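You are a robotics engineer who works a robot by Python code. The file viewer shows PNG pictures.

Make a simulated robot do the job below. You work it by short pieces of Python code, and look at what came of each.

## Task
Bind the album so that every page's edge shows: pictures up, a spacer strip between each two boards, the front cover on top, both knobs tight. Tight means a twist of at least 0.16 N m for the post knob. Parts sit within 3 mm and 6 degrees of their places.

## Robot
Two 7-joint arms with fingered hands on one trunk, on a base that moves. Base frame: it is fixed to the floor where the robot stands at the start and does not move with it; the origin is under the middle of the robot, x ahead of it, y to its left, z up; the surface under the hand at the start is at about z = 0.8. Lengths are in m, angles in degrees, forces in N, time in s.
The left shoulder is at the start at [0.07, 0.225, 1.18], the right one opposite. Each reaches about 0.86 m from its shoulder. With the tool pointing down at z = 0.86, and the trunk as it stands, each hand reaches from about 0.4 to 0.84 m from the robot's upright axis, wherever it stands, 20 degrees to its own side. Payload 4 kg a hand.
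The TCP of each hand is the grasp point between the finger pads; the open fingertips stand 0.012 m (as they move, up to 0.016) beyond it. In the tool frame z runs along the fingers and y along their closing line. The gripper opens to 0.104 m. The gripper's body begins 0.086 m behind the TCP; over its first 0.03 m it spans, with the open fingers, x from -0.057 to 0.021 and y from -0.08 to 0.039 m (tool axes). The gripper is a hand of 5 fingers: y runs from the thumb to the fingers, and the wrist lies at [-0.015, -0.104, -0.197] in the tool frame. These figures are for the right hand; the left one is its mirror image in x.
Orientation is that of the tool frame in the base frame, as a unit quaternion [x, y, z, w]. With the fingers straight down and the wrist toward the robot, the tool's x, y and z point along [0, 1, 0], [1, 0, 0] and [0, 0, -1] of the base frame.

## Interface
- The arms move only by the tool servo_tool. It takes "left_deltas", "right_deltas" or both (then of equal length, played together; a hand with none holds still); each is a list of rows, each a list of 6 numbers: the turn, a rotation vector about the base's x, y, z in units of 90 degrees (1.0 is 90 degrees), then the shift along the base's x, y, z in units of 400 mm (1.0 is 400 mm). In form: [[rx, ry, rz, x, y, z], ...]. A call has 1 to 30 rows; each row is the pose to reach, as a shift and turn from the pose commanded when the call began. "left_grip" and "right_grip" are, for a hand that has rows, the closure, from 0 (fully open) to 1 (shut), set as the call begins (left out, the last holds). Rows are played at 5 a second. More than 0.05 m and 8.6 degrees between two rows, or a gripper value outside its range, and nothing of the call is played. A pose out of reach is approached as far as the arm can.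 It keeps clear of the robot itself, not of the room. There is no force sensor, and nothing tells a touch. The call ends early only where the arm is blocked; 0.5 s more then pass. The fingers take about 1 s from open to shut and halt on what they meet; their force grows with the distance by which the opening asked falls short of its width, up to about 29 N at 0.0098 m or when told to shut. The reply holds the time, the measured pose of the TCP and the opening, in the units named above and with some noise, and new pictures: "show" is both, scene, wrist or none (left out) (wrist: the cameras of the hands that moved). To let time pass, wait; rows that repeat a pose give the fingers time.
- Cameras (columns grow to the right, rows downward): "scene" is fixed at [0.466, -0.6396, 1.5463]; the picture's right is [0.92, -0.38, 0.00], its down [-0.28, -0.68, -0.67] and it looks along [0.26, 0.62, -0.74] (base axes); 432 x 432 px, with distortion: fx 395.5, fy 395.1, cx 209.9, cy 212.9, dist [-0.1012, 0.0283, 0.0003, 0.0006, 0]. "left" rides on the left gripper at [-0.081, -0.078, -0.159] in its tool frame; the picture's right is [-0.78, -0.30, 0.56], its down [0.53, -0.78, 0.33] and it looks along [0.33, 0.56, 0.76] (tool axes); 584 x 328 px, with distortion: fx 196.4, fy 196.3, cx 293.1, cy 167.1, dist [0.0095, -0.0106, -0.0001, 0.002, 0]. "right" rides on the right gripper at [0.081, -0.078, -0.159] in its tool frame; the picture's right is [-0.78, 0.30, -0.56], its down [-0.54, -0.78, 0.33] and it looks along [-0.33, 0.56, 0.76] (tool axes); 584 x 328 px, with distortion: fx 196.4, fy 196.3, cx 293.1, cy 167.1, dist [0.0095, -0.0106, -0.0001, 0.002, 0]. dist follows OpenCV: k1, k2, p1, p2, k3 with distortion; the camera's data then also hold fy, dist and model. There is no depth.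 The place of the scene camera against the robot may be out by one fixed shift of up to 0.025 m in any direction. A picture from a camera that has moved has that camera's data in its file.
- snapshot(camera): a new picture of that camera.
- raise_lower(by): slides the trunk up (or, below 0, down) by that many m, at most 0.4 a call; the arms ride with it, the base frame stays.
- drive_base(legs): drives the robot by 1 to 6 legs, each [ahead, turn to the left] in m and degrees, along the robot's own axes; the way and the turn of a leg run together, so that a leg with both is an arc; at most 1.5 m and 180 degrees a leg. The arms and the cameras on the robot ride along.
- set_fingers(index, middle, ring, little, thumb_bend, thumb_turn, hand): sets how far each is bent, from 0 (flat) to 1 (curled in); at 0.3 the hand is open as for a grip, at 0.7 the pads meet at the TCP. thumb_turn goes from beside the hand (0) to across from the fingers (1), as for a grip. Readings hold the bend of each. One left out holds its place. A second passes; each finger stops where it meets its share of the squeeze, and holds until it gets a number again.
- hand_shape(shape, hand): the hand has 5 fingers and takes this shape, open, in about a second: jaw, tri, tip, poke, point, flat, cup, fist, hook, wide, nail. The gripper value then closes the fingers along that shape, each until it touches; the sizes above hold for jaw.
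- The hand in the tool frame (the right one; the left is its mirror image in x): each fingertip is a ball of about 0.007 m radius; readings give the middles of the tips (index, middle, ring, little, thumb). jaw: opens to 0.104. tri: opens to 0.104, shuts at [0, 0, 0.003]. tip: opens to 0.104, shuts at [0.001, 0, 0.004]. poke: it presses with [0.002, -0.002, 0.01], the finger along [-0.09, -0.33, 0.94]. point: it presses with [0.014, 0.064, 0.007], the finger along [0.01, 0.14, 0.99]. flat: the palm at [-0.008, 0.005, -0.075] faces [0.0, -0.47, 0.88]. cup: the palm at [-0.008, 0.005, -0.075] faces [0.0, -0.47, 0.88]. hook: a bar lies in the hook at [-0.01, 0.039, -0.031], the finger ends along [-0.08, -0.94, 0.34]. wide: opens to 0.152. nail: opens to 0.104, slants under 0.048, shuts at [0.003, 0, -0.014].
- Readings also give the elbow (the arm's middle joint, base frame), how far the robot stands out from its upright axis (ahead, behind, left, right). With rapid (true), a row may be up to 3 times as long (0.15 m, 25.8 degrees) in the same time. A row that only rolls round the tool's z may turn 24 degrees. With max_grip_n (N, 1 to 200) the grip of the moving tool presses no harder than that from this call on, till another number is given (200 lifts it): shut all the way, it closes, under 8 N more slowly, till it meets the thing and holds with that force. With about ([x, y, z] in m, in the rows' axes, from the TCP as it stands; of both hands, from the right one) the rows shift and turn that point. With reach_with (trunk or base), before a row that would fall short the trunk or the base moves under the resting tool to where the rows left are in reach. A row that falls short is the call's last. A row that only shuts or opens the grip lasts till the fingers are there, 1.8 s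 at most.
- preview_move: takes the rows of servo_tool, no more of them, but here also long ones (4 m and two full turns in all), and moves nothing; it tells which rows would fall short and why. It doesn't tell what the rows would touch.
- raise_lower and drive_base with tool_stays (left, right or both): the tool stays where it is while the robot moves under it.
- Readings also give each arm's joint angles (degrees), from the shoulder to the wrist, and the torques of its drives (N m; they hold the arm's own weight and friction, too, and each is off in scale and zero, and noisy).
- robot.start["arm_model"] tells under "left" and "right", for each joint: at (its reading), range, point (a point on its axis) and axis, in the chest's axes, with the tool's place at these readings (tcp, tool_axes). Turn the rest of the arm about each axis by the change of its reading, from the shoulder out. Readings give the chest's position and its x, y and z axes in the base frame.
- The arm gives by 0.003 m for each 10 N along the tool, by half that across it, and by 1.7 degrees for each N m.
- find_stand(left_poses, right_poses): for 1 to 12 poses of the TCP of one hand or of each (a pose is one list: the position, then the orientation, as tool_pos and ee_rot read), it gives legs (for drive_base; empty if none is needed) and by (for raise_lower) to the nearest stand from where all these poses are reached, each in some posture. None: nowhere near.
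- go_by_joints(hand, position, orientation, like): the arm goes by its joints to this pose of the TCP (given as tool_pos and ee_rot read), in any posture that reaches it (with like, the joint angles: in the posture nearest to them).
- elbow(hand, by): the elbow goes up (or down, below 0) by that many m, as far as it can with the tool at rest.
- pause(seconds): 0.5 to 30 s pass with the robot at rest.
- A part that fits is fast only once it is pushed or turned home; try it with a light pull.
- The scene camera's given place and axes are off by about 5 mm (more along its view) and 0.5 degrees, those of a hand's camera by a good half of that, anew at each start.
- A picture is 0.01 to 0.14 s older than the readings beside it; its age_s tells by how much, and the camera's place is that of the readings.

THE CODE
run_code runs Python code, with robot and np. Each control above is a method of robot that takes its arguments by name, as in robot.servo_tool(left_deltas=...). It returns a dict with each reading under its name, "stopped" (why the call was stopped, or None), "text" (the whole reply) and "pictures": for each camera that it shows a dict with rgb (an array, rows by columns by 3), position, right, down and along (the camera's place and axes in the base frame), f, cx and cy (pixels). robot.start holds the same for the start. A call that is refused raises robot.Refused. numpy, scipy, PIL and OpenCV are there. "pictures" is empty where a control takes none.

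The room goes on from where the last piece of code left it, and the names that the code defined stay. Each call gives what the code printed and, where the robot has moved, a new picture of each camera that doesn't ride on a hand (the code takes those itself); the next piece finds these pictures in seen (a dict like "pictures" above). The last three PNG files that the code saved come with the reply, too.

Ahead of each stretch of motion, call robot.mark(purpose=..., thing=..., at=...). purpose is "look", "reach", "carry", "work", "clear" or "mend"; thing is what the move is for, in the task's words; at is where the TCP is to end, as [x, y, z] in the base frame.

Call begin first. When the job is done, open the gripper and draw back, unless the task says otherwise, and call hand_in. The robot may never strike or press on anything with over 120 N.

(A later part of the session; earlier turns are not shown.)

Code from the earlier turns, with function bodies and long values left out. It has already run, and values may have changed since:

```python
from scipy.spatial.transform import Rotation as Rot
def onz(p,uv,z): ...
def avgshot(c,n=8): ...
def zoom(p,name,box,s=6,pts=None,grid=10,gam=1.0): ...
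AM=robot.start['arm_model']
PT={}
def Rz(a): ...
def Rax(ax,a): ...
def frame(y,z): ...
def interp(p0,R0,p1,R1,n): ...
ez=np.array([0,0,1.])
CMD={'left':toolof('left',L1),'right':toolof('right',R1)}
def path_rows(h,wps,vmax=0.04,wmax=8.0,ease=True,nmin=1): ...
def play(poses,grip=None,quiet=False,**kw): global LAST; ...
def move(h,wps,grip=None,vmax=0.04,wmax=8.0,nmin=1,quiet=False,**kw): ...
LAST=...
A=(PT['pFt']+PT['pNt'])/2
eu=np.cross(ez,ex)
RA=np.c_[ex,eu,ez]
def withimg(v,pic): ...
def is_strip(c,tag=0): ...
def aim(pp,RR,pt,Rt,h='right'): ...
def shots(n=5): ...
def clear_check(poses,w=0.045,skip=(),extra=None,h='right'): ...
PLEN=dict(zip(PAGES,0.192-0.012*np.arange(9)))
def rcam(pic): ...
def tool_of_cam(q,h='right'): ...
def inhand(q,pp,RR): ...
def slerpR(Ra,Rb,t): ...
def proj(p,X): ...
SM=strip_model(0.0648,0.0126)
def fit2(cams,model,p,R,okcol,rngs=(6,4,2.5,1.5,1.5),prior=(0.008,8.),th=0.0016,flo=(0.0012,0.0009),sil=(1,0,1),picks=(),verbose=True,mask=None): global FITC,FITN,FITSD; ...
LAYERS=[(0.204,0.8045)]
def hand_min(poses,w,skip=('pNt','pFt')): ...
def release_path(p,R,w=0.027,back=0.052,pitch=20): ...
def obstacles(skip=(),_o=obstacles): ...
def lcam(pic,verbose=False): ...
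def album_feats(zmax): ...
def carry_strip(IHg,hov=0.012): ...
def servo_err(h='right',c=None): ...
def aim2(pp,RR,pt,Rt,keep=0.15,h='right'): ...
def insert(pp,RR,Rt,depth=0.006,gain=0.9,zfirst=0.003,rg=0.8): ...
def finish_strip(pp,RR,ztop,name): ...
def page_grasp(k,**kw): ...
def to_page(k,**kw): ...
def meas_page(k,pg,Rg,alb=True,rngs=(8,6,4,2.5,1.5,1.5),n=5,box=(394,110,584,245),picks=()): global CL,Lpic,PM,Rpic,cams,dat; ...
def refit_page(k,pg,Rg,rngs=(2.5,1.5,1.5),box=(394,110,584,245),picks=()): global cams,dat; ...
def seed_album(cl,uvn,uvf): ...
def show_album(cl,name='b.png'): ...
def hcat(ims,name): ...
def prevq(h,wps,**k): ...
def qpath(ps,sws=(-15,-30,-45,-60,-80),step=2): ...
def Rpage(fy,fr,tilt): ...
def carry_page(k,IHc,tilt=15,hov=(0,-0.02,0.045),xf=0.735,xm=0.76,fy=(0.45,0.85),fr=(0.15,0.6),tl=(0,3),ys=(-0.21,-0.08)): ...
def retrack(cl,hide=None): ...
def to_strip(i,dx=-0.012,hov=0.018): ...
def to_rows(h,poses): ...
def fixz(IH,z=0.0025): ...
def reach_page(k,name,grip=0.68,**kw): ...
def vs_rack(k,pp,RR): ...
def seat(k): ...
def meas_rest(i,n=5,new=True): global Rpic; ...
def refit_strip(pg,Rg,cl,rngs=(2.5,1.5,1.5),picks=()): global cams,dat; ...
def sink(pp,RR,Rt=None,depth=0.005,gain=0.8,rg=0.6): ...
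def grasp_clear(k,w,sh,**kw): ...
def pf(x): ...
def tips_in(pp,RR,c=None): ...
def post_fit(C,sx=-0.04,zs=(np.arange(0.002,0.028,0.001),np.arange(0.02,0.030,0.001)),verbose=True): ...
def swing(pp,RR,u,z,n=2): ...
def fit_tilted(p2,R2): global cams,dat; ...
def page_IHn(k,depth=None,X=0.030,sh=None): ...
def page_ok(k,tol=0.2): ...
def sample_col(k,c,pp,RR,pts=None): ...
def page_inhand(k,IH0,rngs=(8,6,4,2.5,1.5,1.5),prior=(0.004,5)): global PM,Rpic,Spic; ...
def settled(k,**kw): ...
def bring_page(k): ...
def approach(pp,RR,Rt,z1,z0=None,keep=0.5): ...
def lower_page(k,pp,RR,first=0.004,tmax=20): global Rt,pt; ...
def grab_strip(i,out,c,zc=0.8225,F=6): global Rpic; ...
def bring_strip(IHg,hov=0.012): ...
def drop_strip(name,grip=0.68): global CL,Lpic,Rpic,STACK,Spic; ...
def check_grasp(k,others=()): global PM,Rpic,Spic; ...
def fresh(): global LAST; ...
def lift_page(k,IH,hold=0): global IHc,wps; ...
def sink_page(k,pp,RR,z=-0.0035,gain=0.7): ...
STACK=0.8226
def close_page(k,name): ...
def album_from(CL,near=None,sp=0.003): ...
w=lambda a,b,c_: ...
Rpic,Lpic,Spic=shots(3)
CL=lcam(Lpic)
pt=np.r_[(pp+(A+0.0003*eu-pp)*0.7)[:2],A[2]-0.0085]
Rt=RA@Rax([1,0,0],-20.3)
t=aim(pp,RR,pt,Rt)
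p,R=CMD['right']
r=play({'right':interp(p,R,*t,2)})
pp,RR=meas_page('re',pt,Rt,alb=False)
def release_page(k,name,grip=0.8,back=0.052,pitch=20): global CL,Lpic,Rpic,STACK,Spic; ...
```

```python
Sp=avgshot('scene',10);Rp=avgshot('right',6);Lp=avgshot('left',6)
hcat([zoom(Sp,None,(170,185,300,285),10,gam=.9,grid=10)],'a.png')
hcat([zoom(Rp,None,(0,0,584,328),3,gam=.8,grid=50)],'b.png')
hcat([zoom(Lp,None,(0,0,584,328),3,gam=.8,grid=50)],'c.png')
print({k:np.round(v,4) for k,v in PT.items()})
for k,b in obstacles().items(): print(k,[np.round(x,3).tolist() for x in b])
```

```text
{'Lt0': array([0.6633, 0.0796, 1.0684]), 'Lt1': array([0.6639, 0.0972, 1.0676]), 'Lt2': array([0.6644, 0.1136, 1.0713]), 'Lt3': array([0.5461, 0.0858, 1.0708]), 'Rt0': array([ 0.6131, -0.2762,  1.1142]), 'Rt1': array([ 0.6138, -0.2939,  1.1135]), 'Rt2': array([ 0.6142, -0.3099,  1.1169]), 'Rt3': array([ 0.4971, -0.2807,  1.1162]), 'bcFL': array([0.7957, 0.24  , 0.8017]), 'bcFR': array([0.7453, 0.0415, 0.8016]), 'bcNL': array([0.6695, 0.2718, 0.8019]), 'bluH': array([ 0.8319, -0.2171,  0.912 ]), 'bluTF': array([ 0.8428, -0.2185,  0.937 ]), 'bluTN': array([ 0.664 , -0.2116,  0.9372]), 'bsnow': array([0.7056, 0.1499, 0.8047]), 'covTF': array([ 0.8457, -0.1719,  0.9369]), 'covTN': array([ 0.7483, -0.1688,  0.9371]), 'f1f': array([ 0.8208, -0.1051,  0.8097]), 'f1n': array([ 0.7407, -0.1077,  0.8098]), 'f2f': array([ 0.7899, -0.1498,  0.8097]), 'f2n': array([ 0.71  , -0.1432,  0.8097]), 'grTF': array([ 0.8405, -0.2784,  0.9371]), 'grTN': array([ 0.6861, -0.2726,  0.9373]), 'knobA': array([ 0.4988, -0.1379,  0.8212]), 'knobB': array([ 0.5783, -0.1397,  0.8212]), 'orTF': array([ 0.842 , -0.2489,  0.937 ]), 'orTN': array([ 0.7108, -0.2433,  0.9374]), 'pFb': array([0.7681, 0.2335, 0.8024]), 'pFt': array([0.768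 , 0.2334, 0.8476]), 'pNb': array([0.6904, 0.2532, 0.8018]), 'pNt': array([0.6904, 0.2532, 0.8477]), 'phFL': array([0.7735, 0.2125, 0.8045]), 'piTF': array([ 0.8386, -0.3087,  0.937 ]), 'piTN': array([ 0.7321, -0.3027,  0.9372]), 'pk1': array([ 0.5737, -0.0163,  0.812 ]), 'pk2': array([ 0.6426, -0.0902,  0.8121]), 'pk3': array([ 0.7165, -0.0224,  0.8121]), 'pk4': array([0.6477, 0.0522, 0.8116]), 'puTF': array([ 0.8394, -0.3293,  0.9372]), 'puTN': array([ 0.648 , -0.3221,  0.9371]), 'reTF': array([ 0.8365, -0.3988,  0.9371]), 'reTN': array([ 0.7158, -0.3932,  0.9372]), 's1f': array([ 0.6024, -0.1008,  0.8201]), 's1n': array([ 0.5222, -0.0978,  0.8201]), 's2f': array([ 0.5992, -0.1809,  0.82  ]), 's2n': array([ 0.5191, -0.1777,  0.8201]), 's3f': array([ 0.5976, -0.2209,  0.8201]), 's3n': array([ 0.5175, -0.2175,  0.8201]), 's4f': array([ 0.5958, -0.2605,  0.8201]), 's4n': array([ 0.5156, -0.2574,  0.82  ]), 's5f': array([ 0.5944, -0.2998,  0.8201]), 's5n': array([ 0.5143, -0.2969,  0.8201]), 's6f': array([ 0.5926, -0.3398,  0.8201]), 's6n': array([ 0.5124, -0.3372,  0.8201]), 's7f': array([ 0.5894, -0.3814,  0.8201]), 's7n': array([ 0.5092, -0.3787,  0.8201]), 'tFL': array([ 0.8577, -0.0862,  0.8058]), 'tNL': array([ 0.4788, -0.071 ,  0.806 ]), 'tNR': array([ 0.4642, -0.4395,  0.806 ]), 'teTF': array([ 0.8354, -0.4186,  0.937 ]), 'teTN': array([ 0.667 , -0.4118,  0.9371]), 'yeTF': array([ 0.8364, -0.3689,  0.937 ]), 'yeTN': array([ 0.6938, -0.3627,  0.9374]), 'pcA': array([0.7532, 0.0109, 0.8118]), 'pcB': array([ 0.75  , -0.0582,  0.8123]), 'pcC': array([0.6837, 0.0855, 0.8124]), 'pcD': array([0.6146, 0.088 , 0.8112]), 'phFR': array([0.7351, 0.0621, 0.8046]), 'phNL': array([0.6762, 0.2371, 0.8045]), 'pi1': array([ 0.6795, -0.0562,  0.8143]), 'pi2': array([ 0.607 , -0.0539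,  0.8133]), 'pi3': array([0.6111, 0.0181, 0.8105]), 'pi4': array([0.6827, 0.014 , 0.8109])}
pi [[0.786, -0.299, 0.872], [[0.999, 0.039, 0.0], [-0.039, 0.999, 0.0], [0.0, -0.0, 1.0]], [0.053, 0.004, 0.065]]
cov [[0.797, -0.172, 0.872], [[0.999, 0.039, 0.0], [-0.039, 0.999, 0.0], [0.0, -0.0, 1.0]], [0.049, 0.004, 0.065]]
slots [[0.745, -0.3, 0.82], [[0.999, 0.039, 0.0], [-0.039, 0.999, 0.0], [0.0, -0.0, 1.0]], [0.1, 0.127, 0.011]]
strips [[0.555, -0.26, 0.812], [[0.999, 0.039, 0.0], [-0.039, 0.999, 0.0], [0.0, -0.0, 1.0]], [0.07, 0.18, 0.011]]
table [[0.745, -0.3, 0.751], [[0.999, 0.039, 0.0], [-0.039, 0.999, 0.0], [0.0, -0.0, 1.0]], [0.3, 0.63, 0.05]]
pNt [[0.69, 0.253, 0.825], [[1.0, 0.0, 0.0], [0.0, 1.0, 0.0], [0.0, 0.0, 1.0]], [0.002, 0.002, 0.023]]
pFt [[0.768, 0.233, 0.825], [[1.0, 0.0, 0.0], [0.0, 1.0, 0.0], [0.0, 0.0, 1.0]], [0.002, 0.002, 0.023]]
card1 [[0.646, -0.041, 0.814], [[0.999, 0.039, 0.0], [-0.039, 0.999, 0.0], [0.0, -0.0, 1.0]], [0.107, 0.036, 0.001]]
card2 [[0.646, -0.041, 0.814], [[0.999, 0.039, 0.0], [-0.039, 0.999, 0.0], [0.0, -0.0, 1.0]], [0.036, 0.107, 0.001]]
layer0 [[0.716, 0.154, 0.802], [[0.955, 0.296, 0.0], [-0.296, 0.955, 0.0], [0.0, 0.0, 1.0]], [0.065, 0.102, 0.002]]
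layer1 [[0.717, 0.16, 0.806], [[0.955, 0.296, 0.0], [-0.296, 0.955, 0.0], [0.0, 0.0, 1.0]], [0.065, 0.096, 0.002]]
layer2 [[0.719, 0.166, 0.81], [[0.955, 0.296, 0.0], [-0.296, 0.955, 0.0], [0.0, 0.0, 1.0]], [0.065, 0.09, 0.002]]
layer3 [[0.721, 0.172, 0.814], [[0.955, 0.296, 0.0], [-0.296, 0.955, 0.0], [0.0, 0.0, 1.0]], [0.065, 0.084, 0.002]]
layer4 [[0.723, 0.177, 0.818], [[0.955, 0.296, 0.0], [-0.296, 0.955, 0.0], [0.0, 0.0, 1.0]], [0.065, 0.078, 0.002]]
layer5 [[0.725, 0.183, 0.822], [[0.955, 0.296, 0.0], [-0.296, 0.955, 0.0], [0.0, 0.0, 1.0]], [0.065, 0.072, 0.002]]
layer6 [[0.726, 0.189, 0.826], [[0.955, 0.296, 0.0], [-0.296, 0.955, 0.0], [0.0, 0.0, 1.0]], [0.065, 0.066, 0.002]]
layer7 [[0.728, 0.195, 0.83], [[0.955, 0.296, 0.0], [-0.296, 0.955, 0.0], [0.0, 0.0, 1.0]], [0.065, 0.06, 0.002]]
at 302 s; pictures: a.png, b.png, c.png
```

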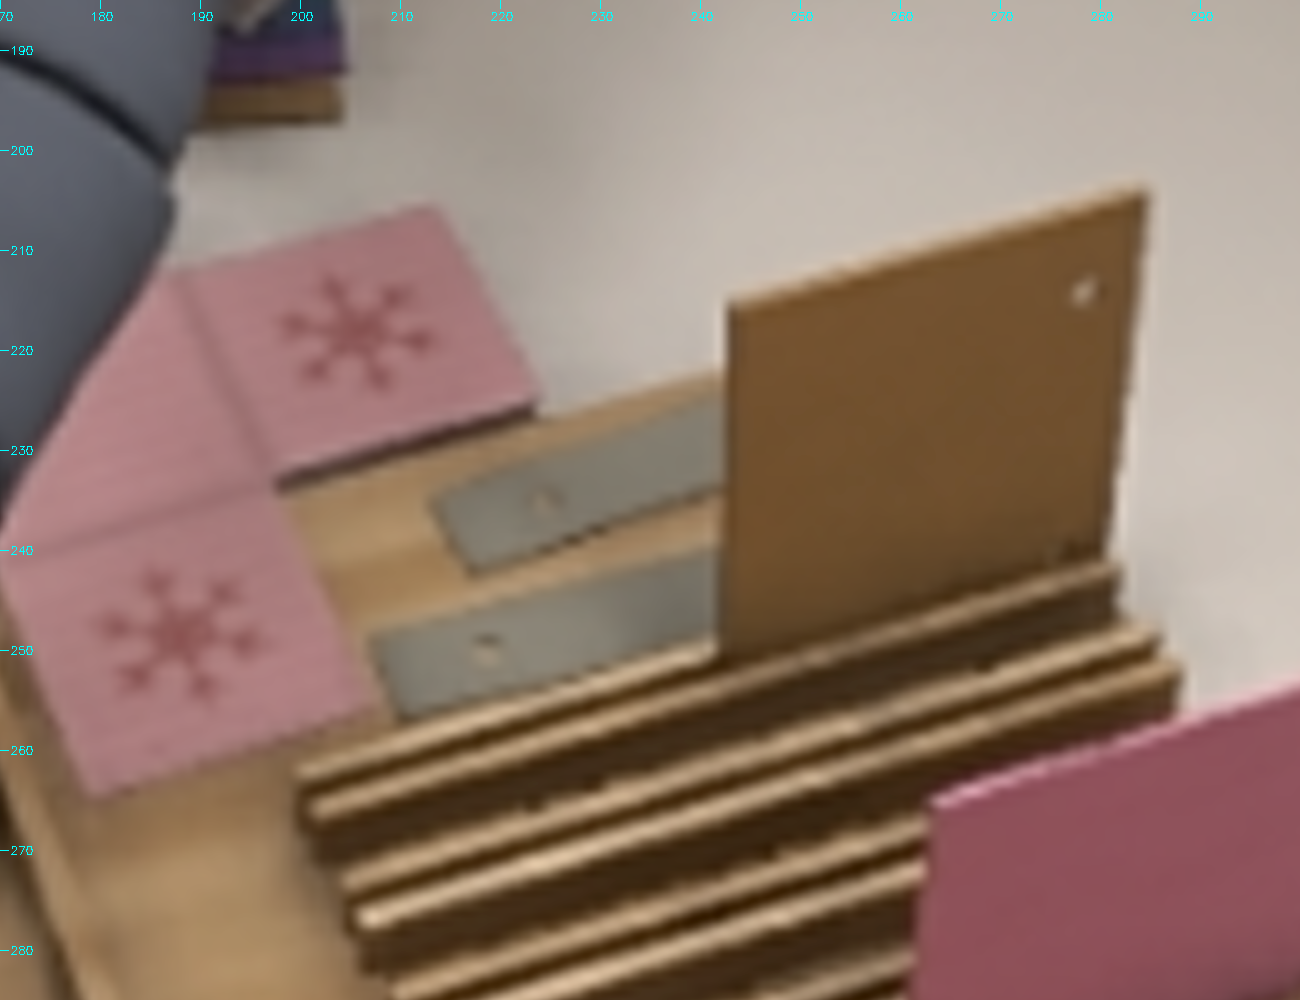

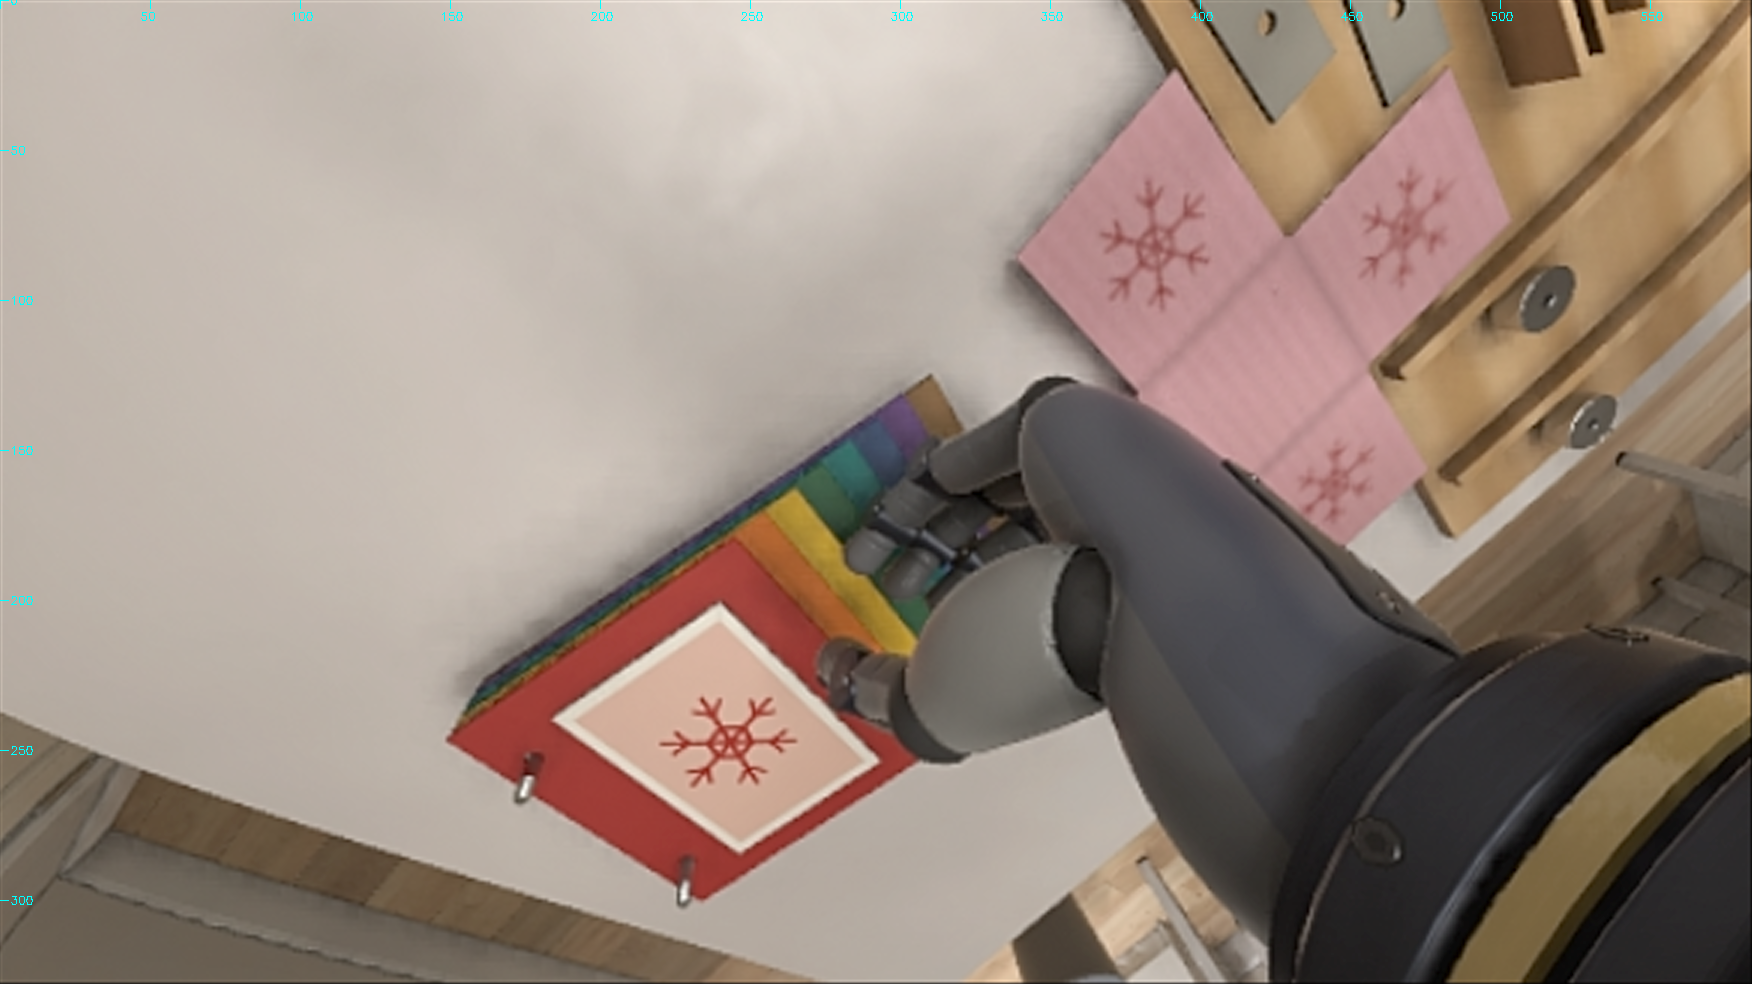

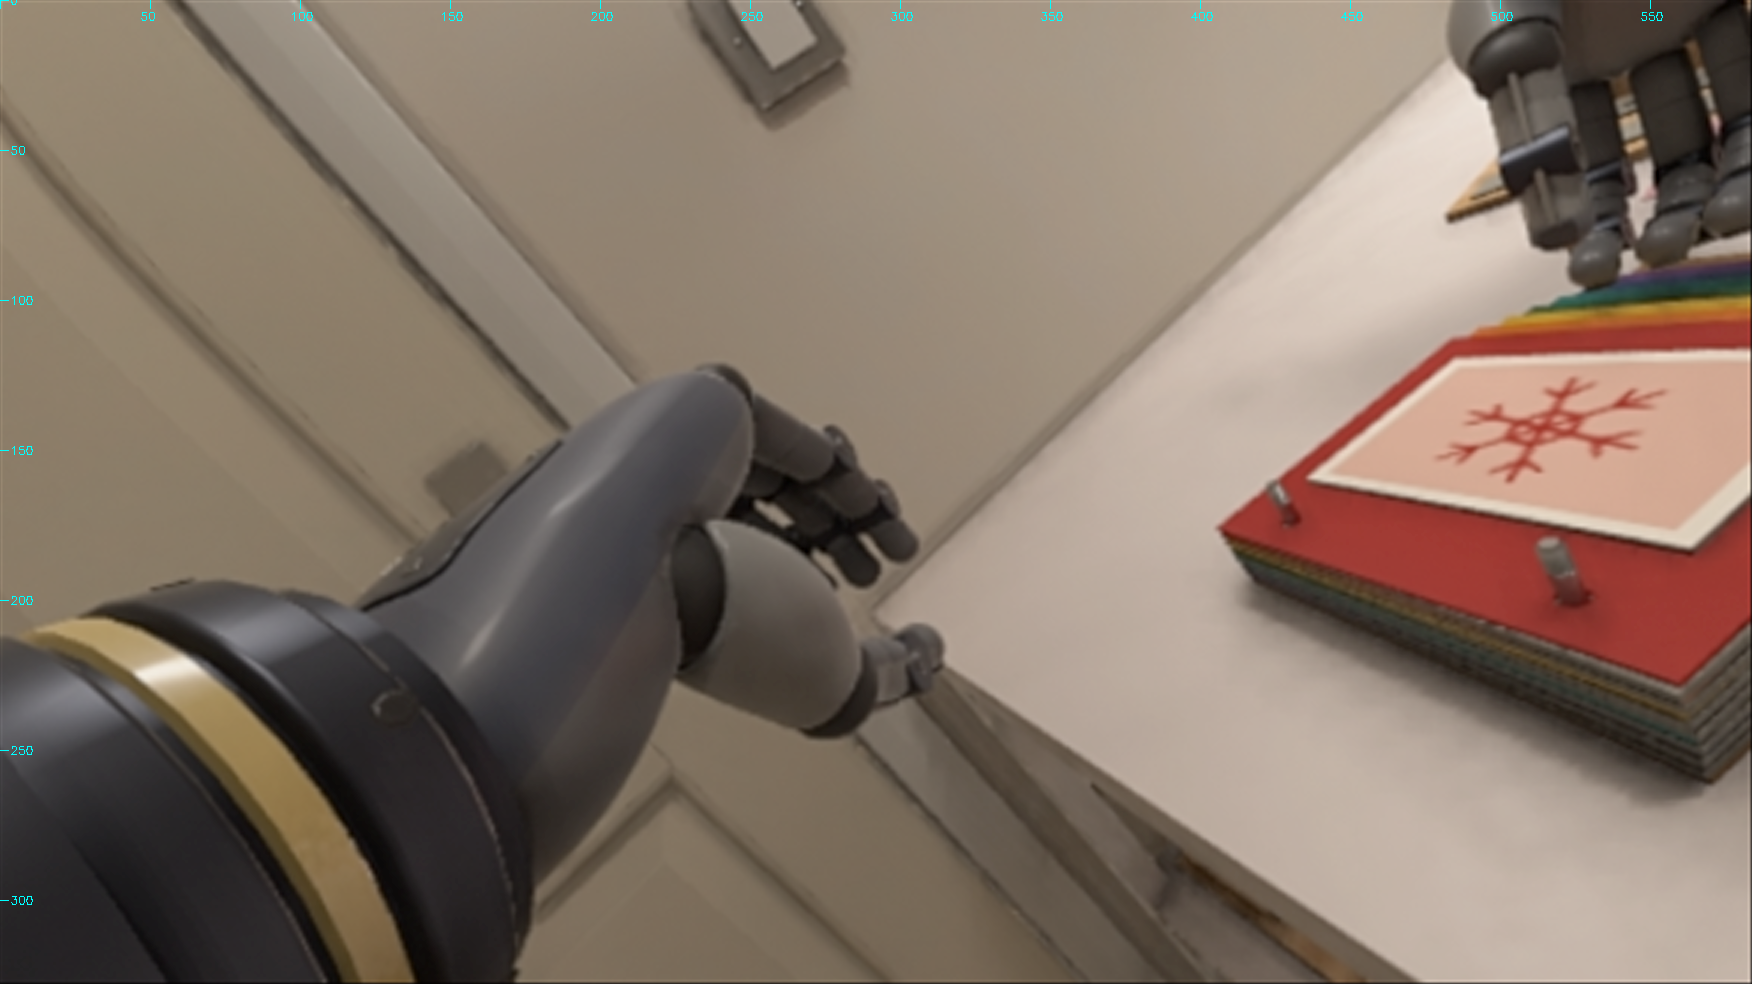

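```python
print(AM['right']['range']); print(LAST['right_joint_angles'] if 'right_joint_angles' in LAST else LAST.keys())
F={}
for k in('f1','f2'):
    a,b=PT[k+'n'],PT[k+'f'];d=(b-a)*[1,1,0];d/=np.linalg.norm(d);F[k]=((a+b)/2,np.c_[d,np.cross(ez,d),ez])
Rf1=frame(-F['f1'][1][:,1],-ez);print(Rf1.round(3))
p,R=CMD['right']
w1=[(p+[0.003,-0.02,0.03],slerpR(R,Rf1,0.15)),(np.array([0.765,0.0,0.89]),slerpR(R,Rf1,0.75)),(np.array([0.778,-0.07,0.87]),Rf1)]
print(prevq('right',w1+[(F['f1'][0],Rf1)]))
clear_check(path_rows('right',w1),0.02)
```

```text
(h, p, R, chest=(0, 0, 1.18), head=0, sw=array([-180, -175, -170, -165, -160, -155, -150, -145, -140, -135, -130, -125, -120, -115, -110, -105, -100,  -95,  -90,  -85,  -80,  -75,  -70,  -65,  -60,
        -55,  -50,  -45,  -40,  -35,  -30,  -25,  -20,  -15,  -10,   -5,    0,    5,   10,   15,   20,   25,   30,   35,   40,   45,   50,   55,   60,   65,
         70,   75,   80,   85,   90,   95,  100,  105,  110,  115,  120,  125,  130,  135,  140,  145,  150,  155,  160,  165,  170,  175]))
[[-66.0, 170.0], [-23.0, 147.0], [-147.0, 147.0], [2.0, 144.0], [-164.0, 164.0], [-115.0, 115.0], [-172.0, 172.0]]
dict_keys(['stopped', 'text', 't', 'left_tool_pos', 'left_ee_rot', 'left_grip_width', 'left_shape', 'left_bend', 'left_fingertips', 'left_joint angles', 'left_joint torques', 'left_elbow', 'right_tool_pos', 'right_ee_rot', 'right_grip_width', 'right_shape', 'right_bend', 'right_fingertips', 'right_joint angles', 'right_joint torques', 'right_elbow', "right joints allow a turn about the tool's z of", 'trunk travel left (down, up)', 'robot x, y, heading', 'stands out', 'chest position', 'chest axes', 'pictures'])
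[[ 0.999  0.032 -0.   ]
 [ 0.032 -0.999 -0.   ]
 [-0.     0.    -1.   ]]
(True, 10, 'every row is in reach')
clear {'card2': (0.037, 0), 'layer0': (0.038, 0), 'layer1': (0.034, 0), 'layer2': (0.03, 0), 'layer3': (0.027, 0), 'layer4': (0.023, 0), 'layer5': (0.023, 0), 'layer6': (0.028, 0), 'layer7': (0.036, 0)}
at 302 s; pictures: scene
```

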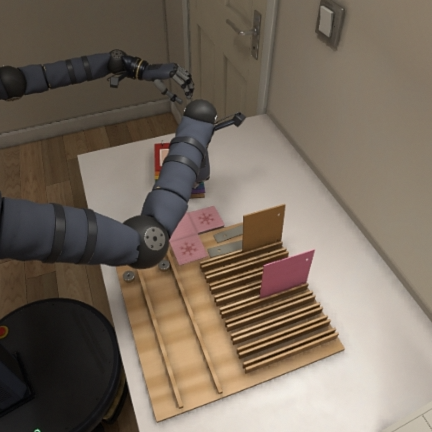

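```python
g=F['f1'][0]
Rh=frame(eu,-ez)
def yawR(R0,deg): return Rz(deg)@R0
ang=np.degrees(np.arctan2(eu[1],eu[0])-np.arctan2(Rf1[1,1],Rf1[0,1]));print(ang)
w2=[(g+[0,0.003,0.03],Rf1),(g+[-0.01,0.07,0.07],yawR(Rf1,15)),(np.array([0.74,0.04,0.895]),yawR(Rf1,ang*0.4)),(np.array([0.725,0.13,0.895]),yawR(Rf1,ang*0.8)),(A+[-0.01,-0.03,0.035],Rh),(A+[0,0,0.012],Rh)]
sv=CMD['right'];CMD['right']=(g,Rf1);ps=path_rows('right',w2);CMD['right']=sv
qpath([(g,Rf1)]+ps,step=2);clear_check(ps,0.025)
print(LAST['right_joint angles'])
pa=path_rows('right',w1+[(g,Rf1)])+ps;idx=np.unique(np.linspace(0,len(pa)-1,30).round().astype(int))
print(robot.preview_move(right_deltas=to_rows('right',[pa[i] for i in idx]))['text'][:400])
```

```text
160.9652368385988
1 -80: [68, 22, -82, 64, 49, -109, 139]
3 -80: [72, 21, -82, 69, 50, -113, 137]
5 -80: [74, 19, -83, 76, 48, -113, 129]
7 -80: [74, 20, -84, 84, 44, -109, 120]
9 -15: [38, -3, -28, 90, -22, -112, 62] | -30: [44, 5, -39, 90, -7, -115, 74] | -45: [51, 13, -52, 90, 8, -115, 86] | -60: [60, 18, -65, 90, 23, -112, 97] | -80: [74, 22, -84, 90, 41, -104, 110]
11 -15: [36, -3, -29, 94, -17, -107, 51] | -30: [42, 6, -40, 94, -4, -109, 63] | -45: [50, 14, -52, 94, 10, -108, 75] | -60: [59, 19, -65, 94, 23, -105, 86] | -80: [74, 23, -84, 94, 39, -97, 99]
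13 -15: [35, -2, -29, 96, -10, -101, 40] | -30: [41, 7, -40, 96, 2, -102, 51] | -45: [49, 15, -51, 96, 14, -100, 63] | -60: [59, 20, -65, 96, 25, -96, 74] | -80: [74, 24, -84, 96, 38, -88, 87]
15 -15: [35, -1, -28, 97, -2, -95, 28] | -30: [41, 8, -39, 97, 9, -95, 39] | -45: [49, 15, -51, 97, 19, -92, 50] | -60: [58, 21, -64, 97, 29, -87, 61] | -80: [74, 25, -84, 97, 40, -79, 74]
17 -15: [36, -1, -27, 95, 8, -91, 15] | -30: [42, 8, -38, 95, 17, -89, 26] | -45: [49, 16, -50, 95, 26, -84, 36] | -60: [59, 21, -64, 95, 35, -78, 46] | -80: [74, 25, -84, 95, 44, -69, 58]
19 -15: [38, -2, -27, 90, 17, -88, 1] | -30: [44, 7, -38, 90, 27, -83, 11] | -45: [51, 14, -50, 90, 36, -78, 21] | -60: [60, 20, -64, 90, 43, -71, 29] | -80: [74, 24, -84, 90, 53, -60, 40]
21 -15: [43, -5, -27, 80, 27, -83, -14] | -30: [48, 3, -39, 80, 36, -78, -5] | -45: [54, 10, -51, 80, 46, -72, 2] | -60: [62, 15, -65, 80, 55, -64, 9] | -80: [75, 18, -84, 80, 66, -53, 17]
23 -15: [49, -10, -28, 62, 34, -77, -29] | -30: [53, -3, -40, 62, 45, -72, -23] | -45: [59, 2, -53, 62, 56, -66, -17] | -60: [65, 6, -66, 62, 66, -59, -13] | -80: [75, 8, -85, 62, 81, -49, -9]
24 -15: [51, -11, -28, 56, 34, -74, -30] | -30: [55, -6, -41, 56, 45, -69, -24] | -45: [60, -1, -54, 56, 56, -64, -19] | -60: [66, 2, -67, 56, 67, -57, -15] | -80: [75, 4, -86, 56, 83, -48, -12]
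clear {'cov': (0.011, 0), 'slots': (0.029, 0), 'table': (0.016, 0), 'pFt': (0.011, 22), 'card1': (0.022, 0), 'layer1': (0.039, 22), 'layer2': (0.035, 22), 'layer3': (0.031, 22), 'layer4': (0.027, 22), 'layer5': (0.023, 22), 'layer6': (0.019, 22), 'layer7': (0.015, 22)}
[53.3, 14.0, -47.6, 73.4, 56.0, -98.1, 142.1]
every row is in reach
right fingertips at the last pose, as now bent (base frame): [[0.742, 0.258, 0.856], [0.758, 0.252, 0.856], [0.773, 0.249, 0.86], [0.788, 0.246, 0.872], [0.737, 0.222, 0.857]]
at 302 s; pictures: scene
```

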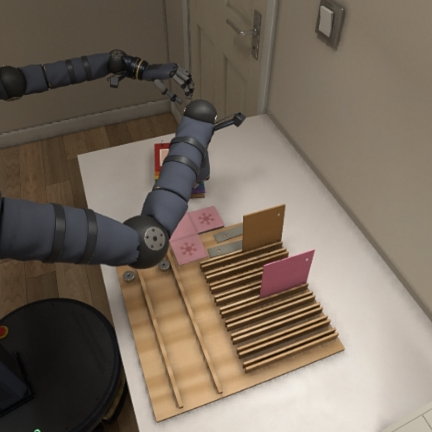

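```python
robot.mark(purpose='reach',thing='spacer strip 8',at=F['f1'][0].tolist())
w1[-1]=(np.array([0.779,-0.075,0.862]),Rf1)
r=move('right',w1,grip=0.6)
r=robot.hand_shape(shape='nail',hand='right');LAST=r;print(r['text'])
Rp=avgshot('right',5)
hcat([zoom(Rp,None,(100,0,484,328),5,gam=.8,grid=20)],'a.png')
```

```text
t 303.9 stopped=None
 right p=[ 0.7769 -0.076   0.8628] dp=[-2.1 -1.   0.8] dR=[-0.12  0.11  0.13] w=0.0403 q=[74.8, 19.8, -85.6, 65.5, 55.5, -113.8, 142.2] elbow=[0.5757, -0.22, 1.1009]
t: 304.8
left_tool_pos: [0.8093, 0.3509, 0.9072]
left_ee_rot: [0.839, 0.426, 0.154, 0.303]
left_grip_width: 0.0212
left_shape: jaw
left_bend: [0.62, 0.62, 0.62, 0.62, 0.62, 1.0]
left_fingertips: [[-0.0057, 0.0169, 0.0043], [0.0116, 0.0168, 0.0039], [0.0268, 0.0185, 0.0005], [0.0421, 0.0204, -0.0118], [0.0007, -0.0185, 0.0033]]
left_joint angles: [47.2, 35.4, -41.1, 62.1, 119.4, -38.2, -72.6]
left_joint torques: [17.01, 4.22, 4.7, 3.83, 1.05, 0.61, 0.24]
left_elbow: [0.3377, 0.4693, 1.0043]
right_tool_pos: [0.7768, -0.0758, 0.8628]
right_ee_rot: [1.0, 0.017, -0.001, 0.001]
right_grip_width: 0.0964
right_shape: nail
right_bend: [0.32, 0.9, 0.92, 0.93, 0.3, 0.97]
right_fingertips: [[0.0006, 0.0573, 0.0015], [-0.0088, -0.0039, -0.0421], [-0.0254, -0.0074, -0.0498], [-0.0355, -0.0085, -0.0563], [0.0003, -0.0588, 0.0019]]
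right_joint angles: [74.8, 19.8, -85.5, 65.5, 55.5, -113.8, 142.2]
right_joint torques: [19.47, 0.11, 6.07, 1.1, -0.47, -0.58, 0.05]
right_elbow: [0.5778, -0.2201, 1.0984]
trunk travel left (down, up): [-0.675, 0.265]
robot x, y, heading: [0.1455, 0.0186, 11.7]
stands out: [0.766, 0.27, 0.483, 0.389]
chest position: [0.145, 0.0145, 1.1823]
chest axes: [[0.9792, 0.2029, -0.0002], [-0.2029, 0.9792, -0.0001], [0.0002, 0.0001, 1.0]]
at 306 s; pictures: scene, a.png
```

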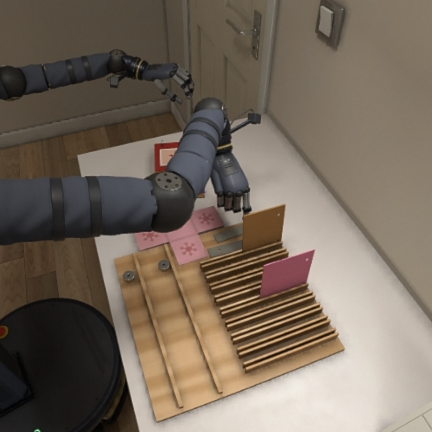

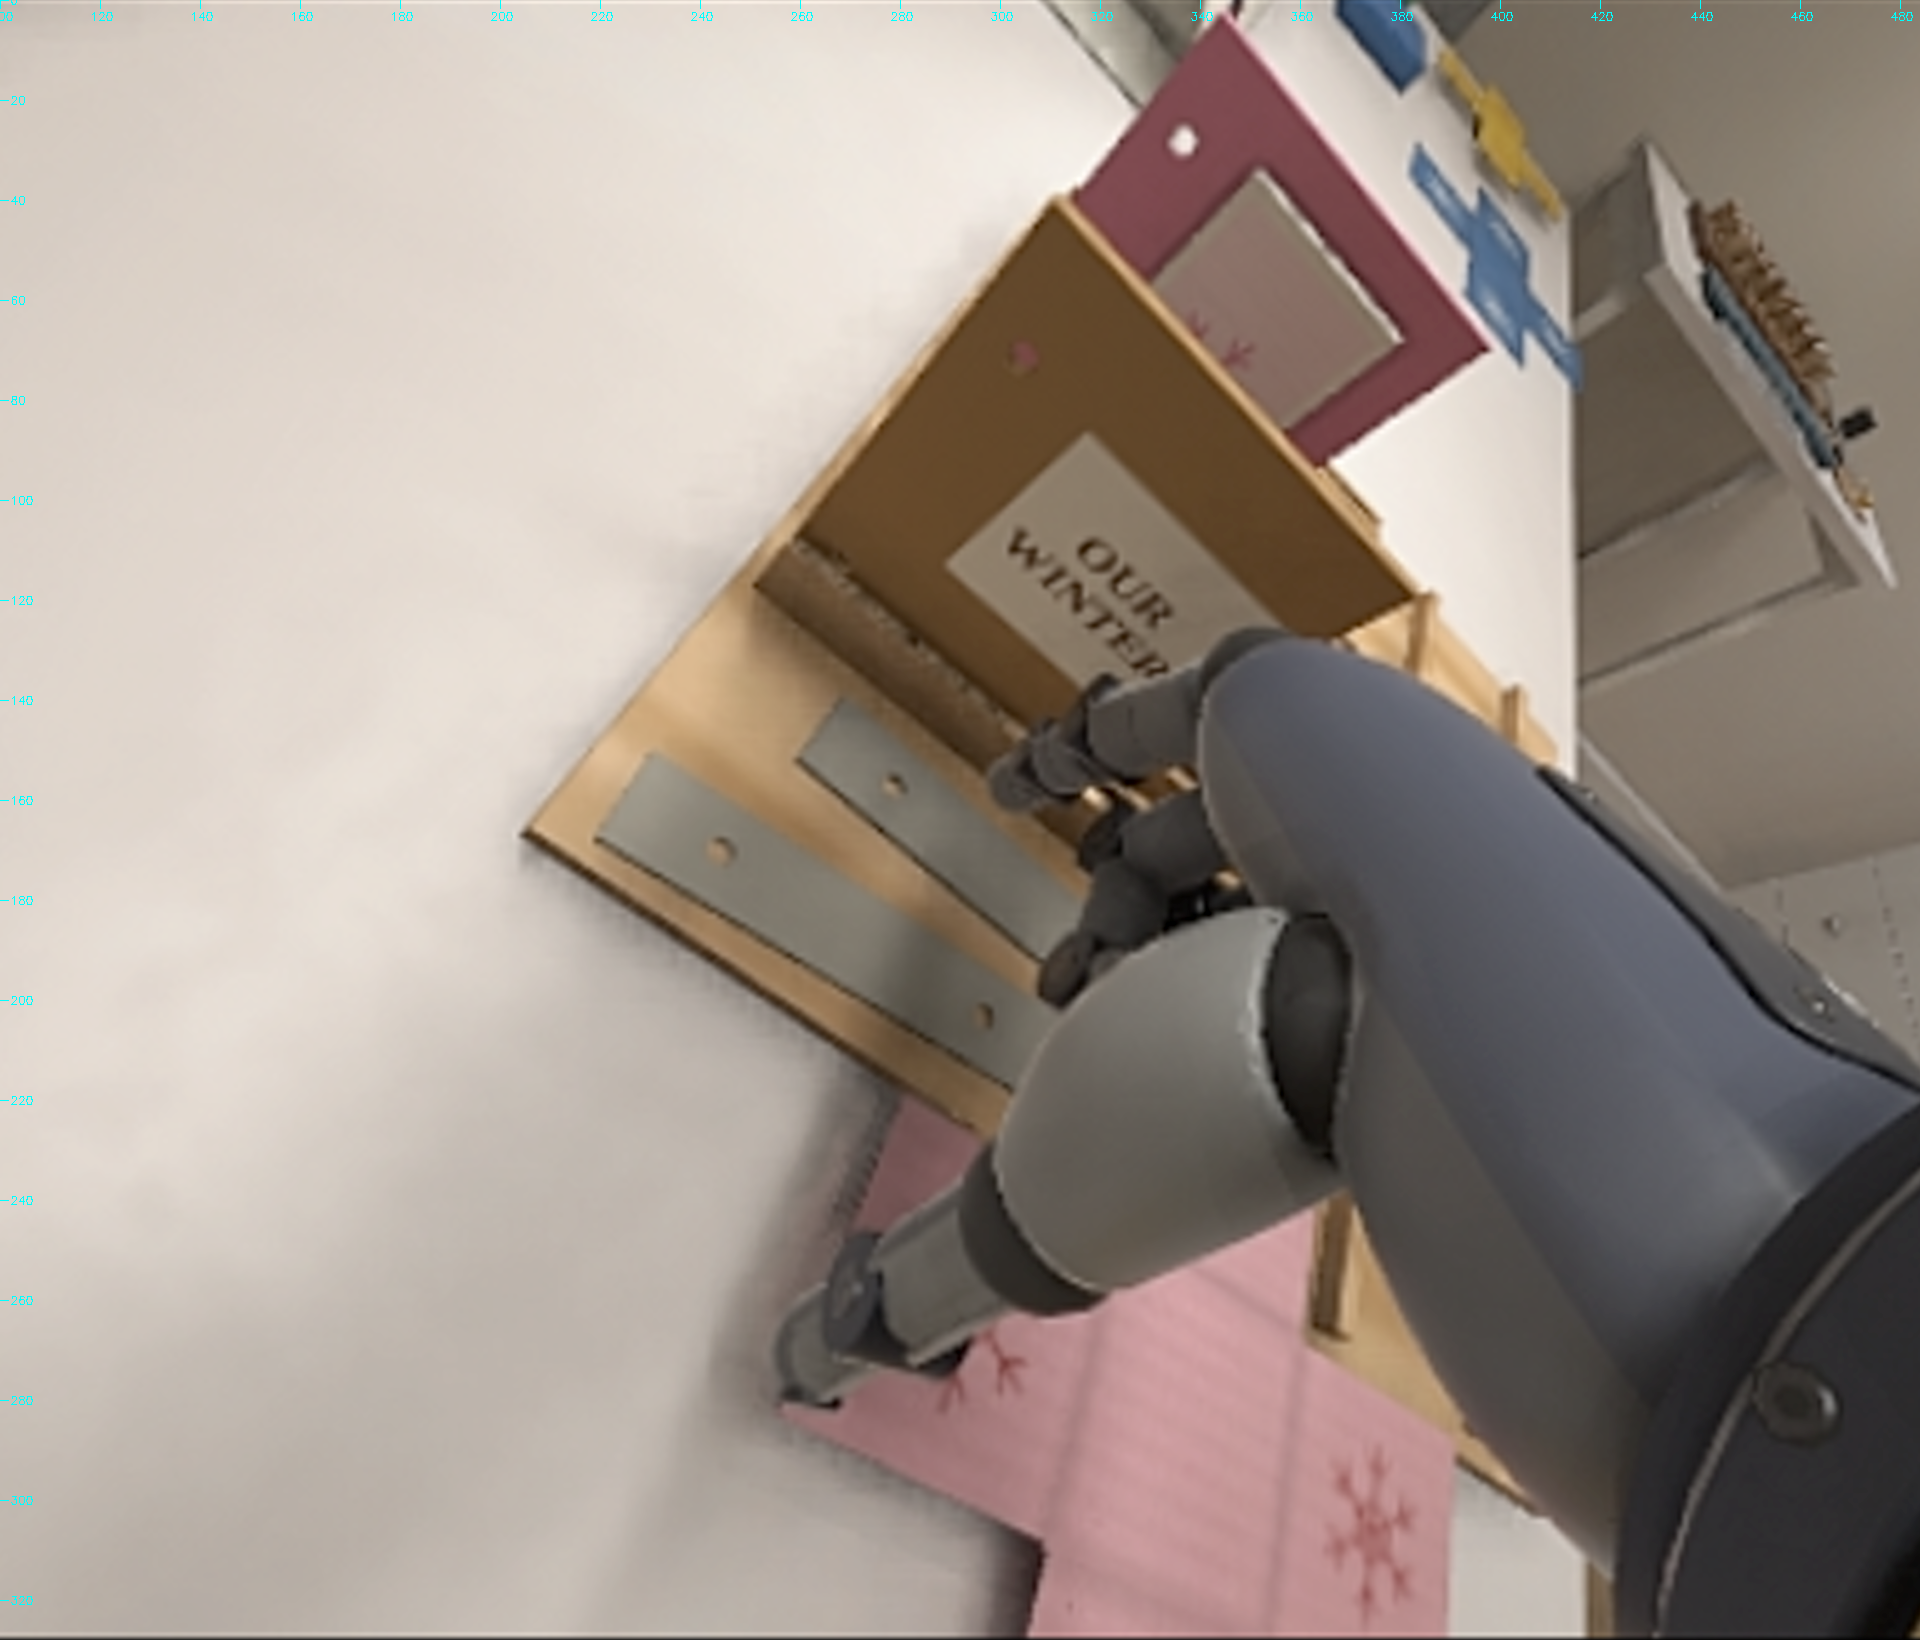

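```python
Rp=avgshot('right',8);c=rcam(Rp);Sp=avgshot('scene',8);s=withimg('S',Sp);pts=[]
for k in('f1','f2'):
    pp,RR,d=fit2([c],SM,F[k][0],F[k][1],is_strip,rngs=(4,2.5,1.5,1.5),prior=(0.003,1.0),th=0.002,flo=(1e-5,1e-6))
    print(k,pp.round(4),np.degrees(Rot.from_matrix(RR).as_rotvec()).round(1),'map',F[k][0].round(4))
    v=pp-c['position'];p2=c['position']+v*(0.8097-c['position'][2])/v[2];print('  on z',p2.round(4))
    pts.append(pp+SM[0]@RR.T)
print('wall foot',[onz(c,uv,0.8075).round(4) for uv in[(250.8,117.5),(280,141.5),(298,156)]])
print('wall top',[onz(c,uv,0.83).round(4) for uv in[(257.5,109),(300,146)]])
print('tray edge',[onz(c,uv,0.8075).round(4) for uv in[(205,166),(250,196.5),(296,227)]])
print('card',[onz(c,uv,0.815).round(4) for uv in[(281,220),(256,281)]])
zoom(Rp,'a.png',(195,95,335,235),12,pts=proj(c,np.vstack(pts)),gam=.8,grid=10)
```

```text
fit n [131] inl [116] sd mm [0.28 0.52 1.01] deg [0.86 0.67 0.38] rcam [ 0. -0. -0.]
f1 [ 0.7802 -0.1064  0.8089] [ 1.1 -0.4  1.7] map [ 0.7807 -0.1064  0.8097]
  on z [ 0.7805 -0.106   0.8097]
fit n [84] inl [55] sd mm [0.48 0.83 1.14] deg [0.91 0.68 0.55] rcam [-0.  0.  0.]
f2 [ 0.75   -0.1464  0.8103] [ 0.9  0.7 -4.4] map [ 0.75   -0.1465  0.8097]
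  on z [ 0.7497 -0.1469  0.8097]
wall foot [array([[ 0.8483, -0.1759,  0.8075]]), array([[ 0.798 , -0.1739,  0.8075]]), array([[ 0.7641, -0.1729,  0.8075]])]
wall top [array([[ 0.8482, -0.174 ,  0.83  ]]), array([[ 0.7767, -0.1698,  0.83  ]])]
tray edge [array([[ 0.8572, -0.0842,  0.8075]]), array([[ 0.7993, -0.0817,  0.8075]]), array([[ 0.7295, -0.0794,  0.8075]])]
card [array([[ 0.7558, -0.0742,  0.815 ]]), array([[ 0.7571, -0.0091,  0.815 ]])]
at 311 s; pictures: a.png
```

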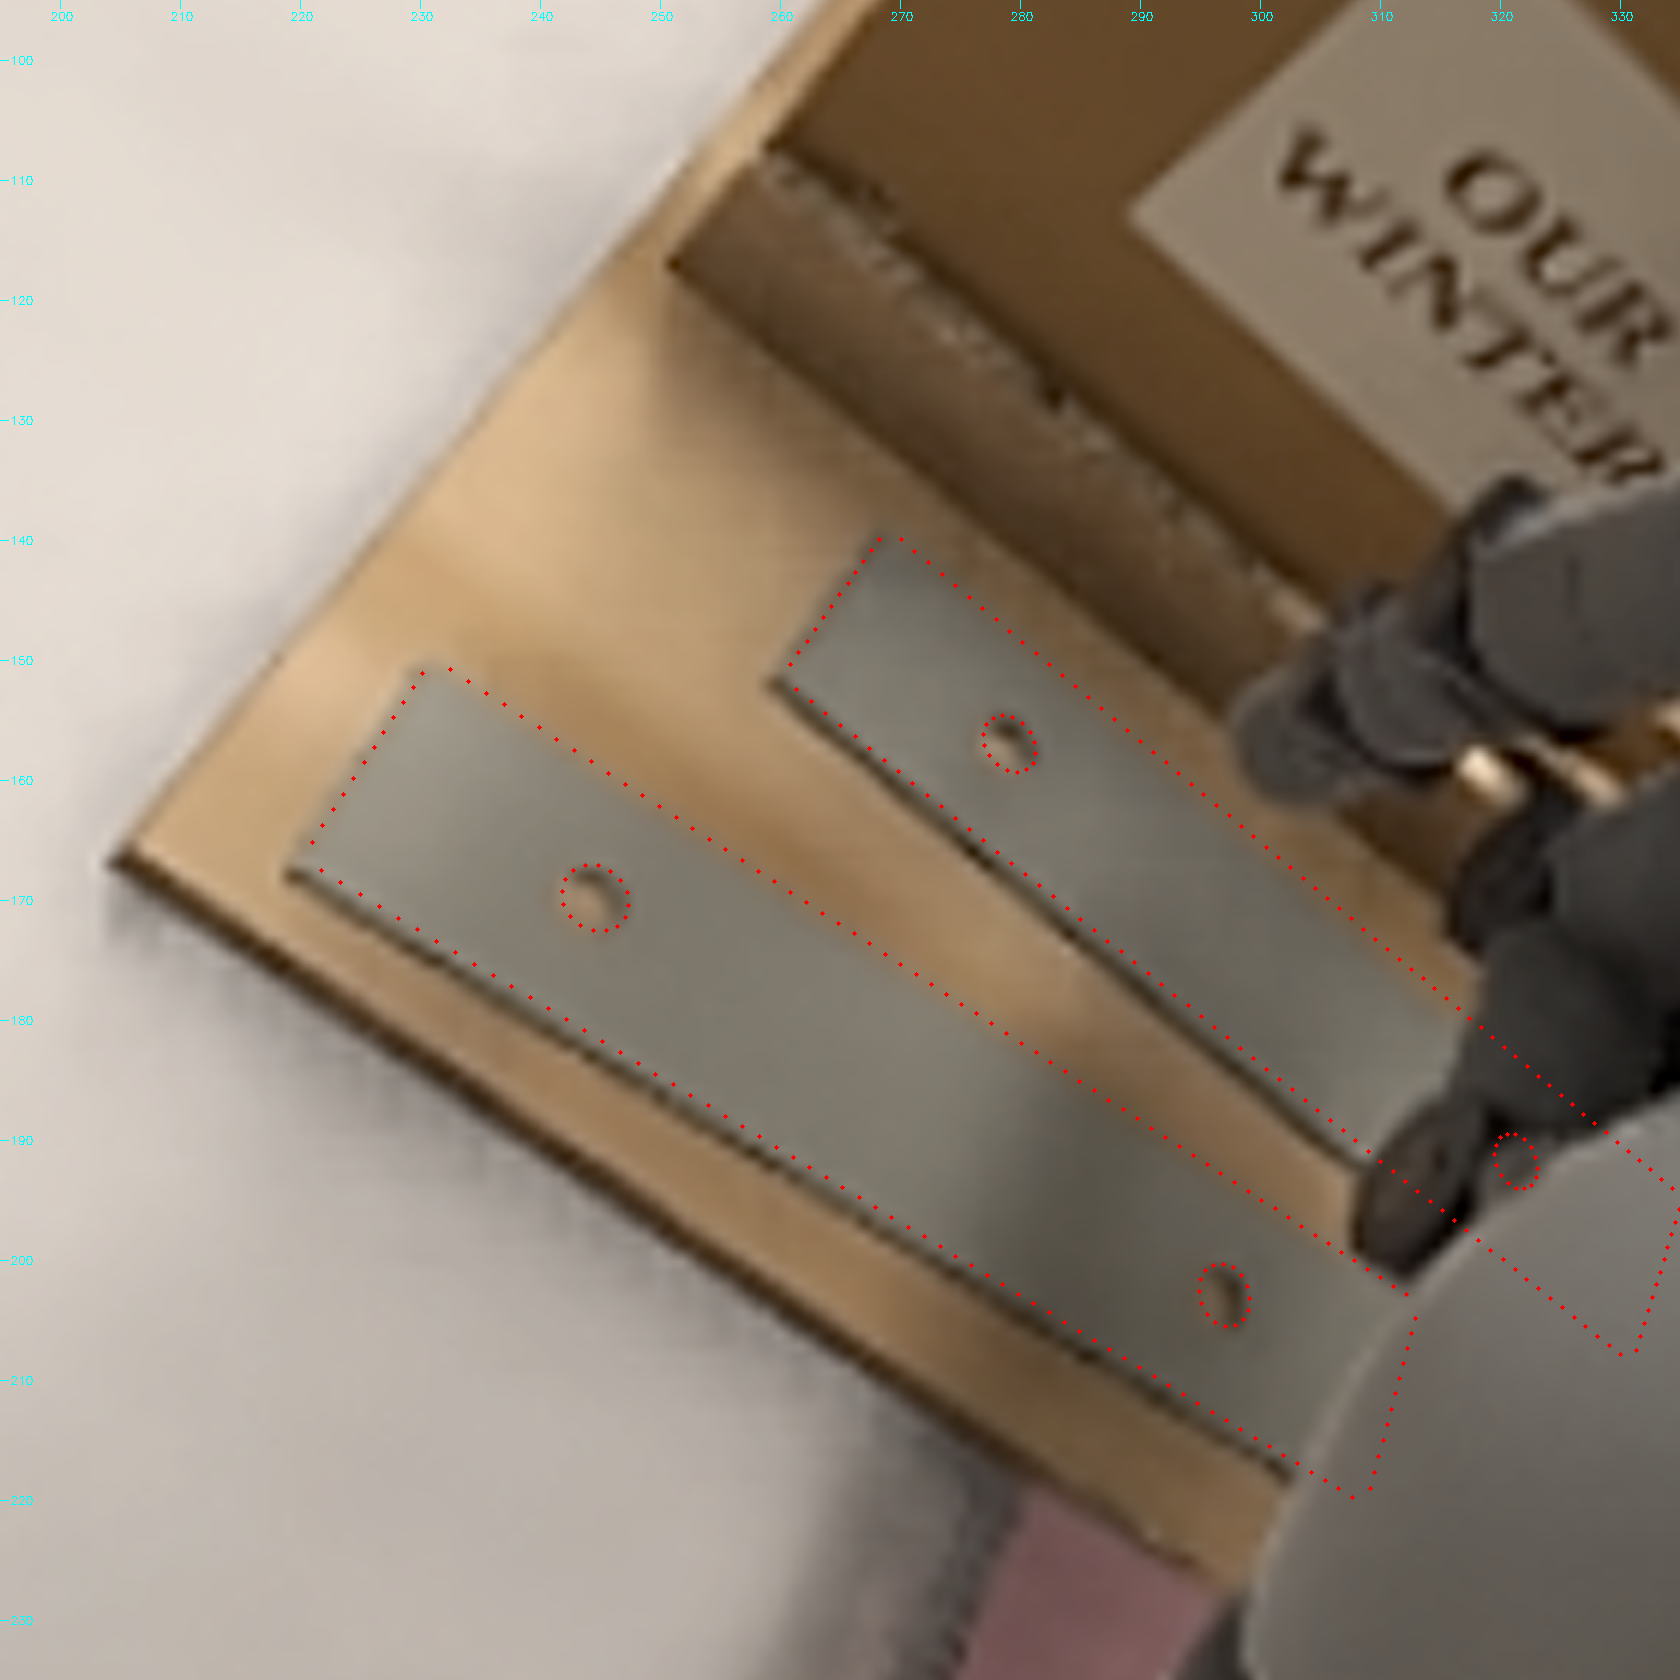

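```python
g=np.array([0.7803,-0.1062,0.8095]);Rf1=frame(-(Rz(1.8)@[0,1.,0]),-ez)
p,R=CMD['right']
r=move('right',[(g+[-0.003,0,0.022],Rf1)],grip=0.66,vmax=0.011);print(r['right_fingertips'],r['right_bend'],r['right_grip_width'])
Rp=avgshot('right',6);c=rcam(Rp);Sp=avgshot('scene',6)
pp,RR,d=fit2([c],SM,g,F['f1'][1],is_strip,rngs=(4,2.5,1.5,1.5),prior=(0.003,1.0),th=0.002,flo=(1e-5,1e-6));print(pp.round(4))
ih=inhand(c,pp,RR);print((ih[0]*1000).round(1));print(tool_of_cam(c)[0].round(4))
hcat([zoom(Rp,None,(195,120,355,280),7,pts=proj(c,pp+SM[0]@RR.T),gam=.8,grid=10),zoom(Sp,None,(200,170,290,260),9,gam=.8,grid=10)],'a.png')
```

```text
t 314.0 stopped=None
 right p=[ 0.7775 -0.1069  0.8318] dp=[ 0.2 -0.7  0.3] dR=[-0.12  0.11  0.26] w=0.0378 q=[74.1, 23.8, -90.3, 67.2, 57.3, -108.5, 142.9] elbow=[0.5754, -0.246, 1.0969]
[[0.0019, 0.0235, -0.0139], [-0.0083, -0.0034, -0.0469], [-0.025, -0.0074, -0.0562], [-0.0376, -0.0091, -0.0623], [0.0014, -0.0252, -0.0141]] [0.68, 0.93, 0.95, 0.96, 0.43, 1.0] 0.0378
fit n [85] inl [58] sd mm [0.18 0.34 0.69] deg [0.92 0.61 0.36] rcam [-0.  0.  0.]
[ 0.7811 -0.1041  0.8146]
[ 4.3 -2.1 16.8]
[ 0.777  -0.1063  0.8314]
at 314 s; pictures: scene, a.png
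```

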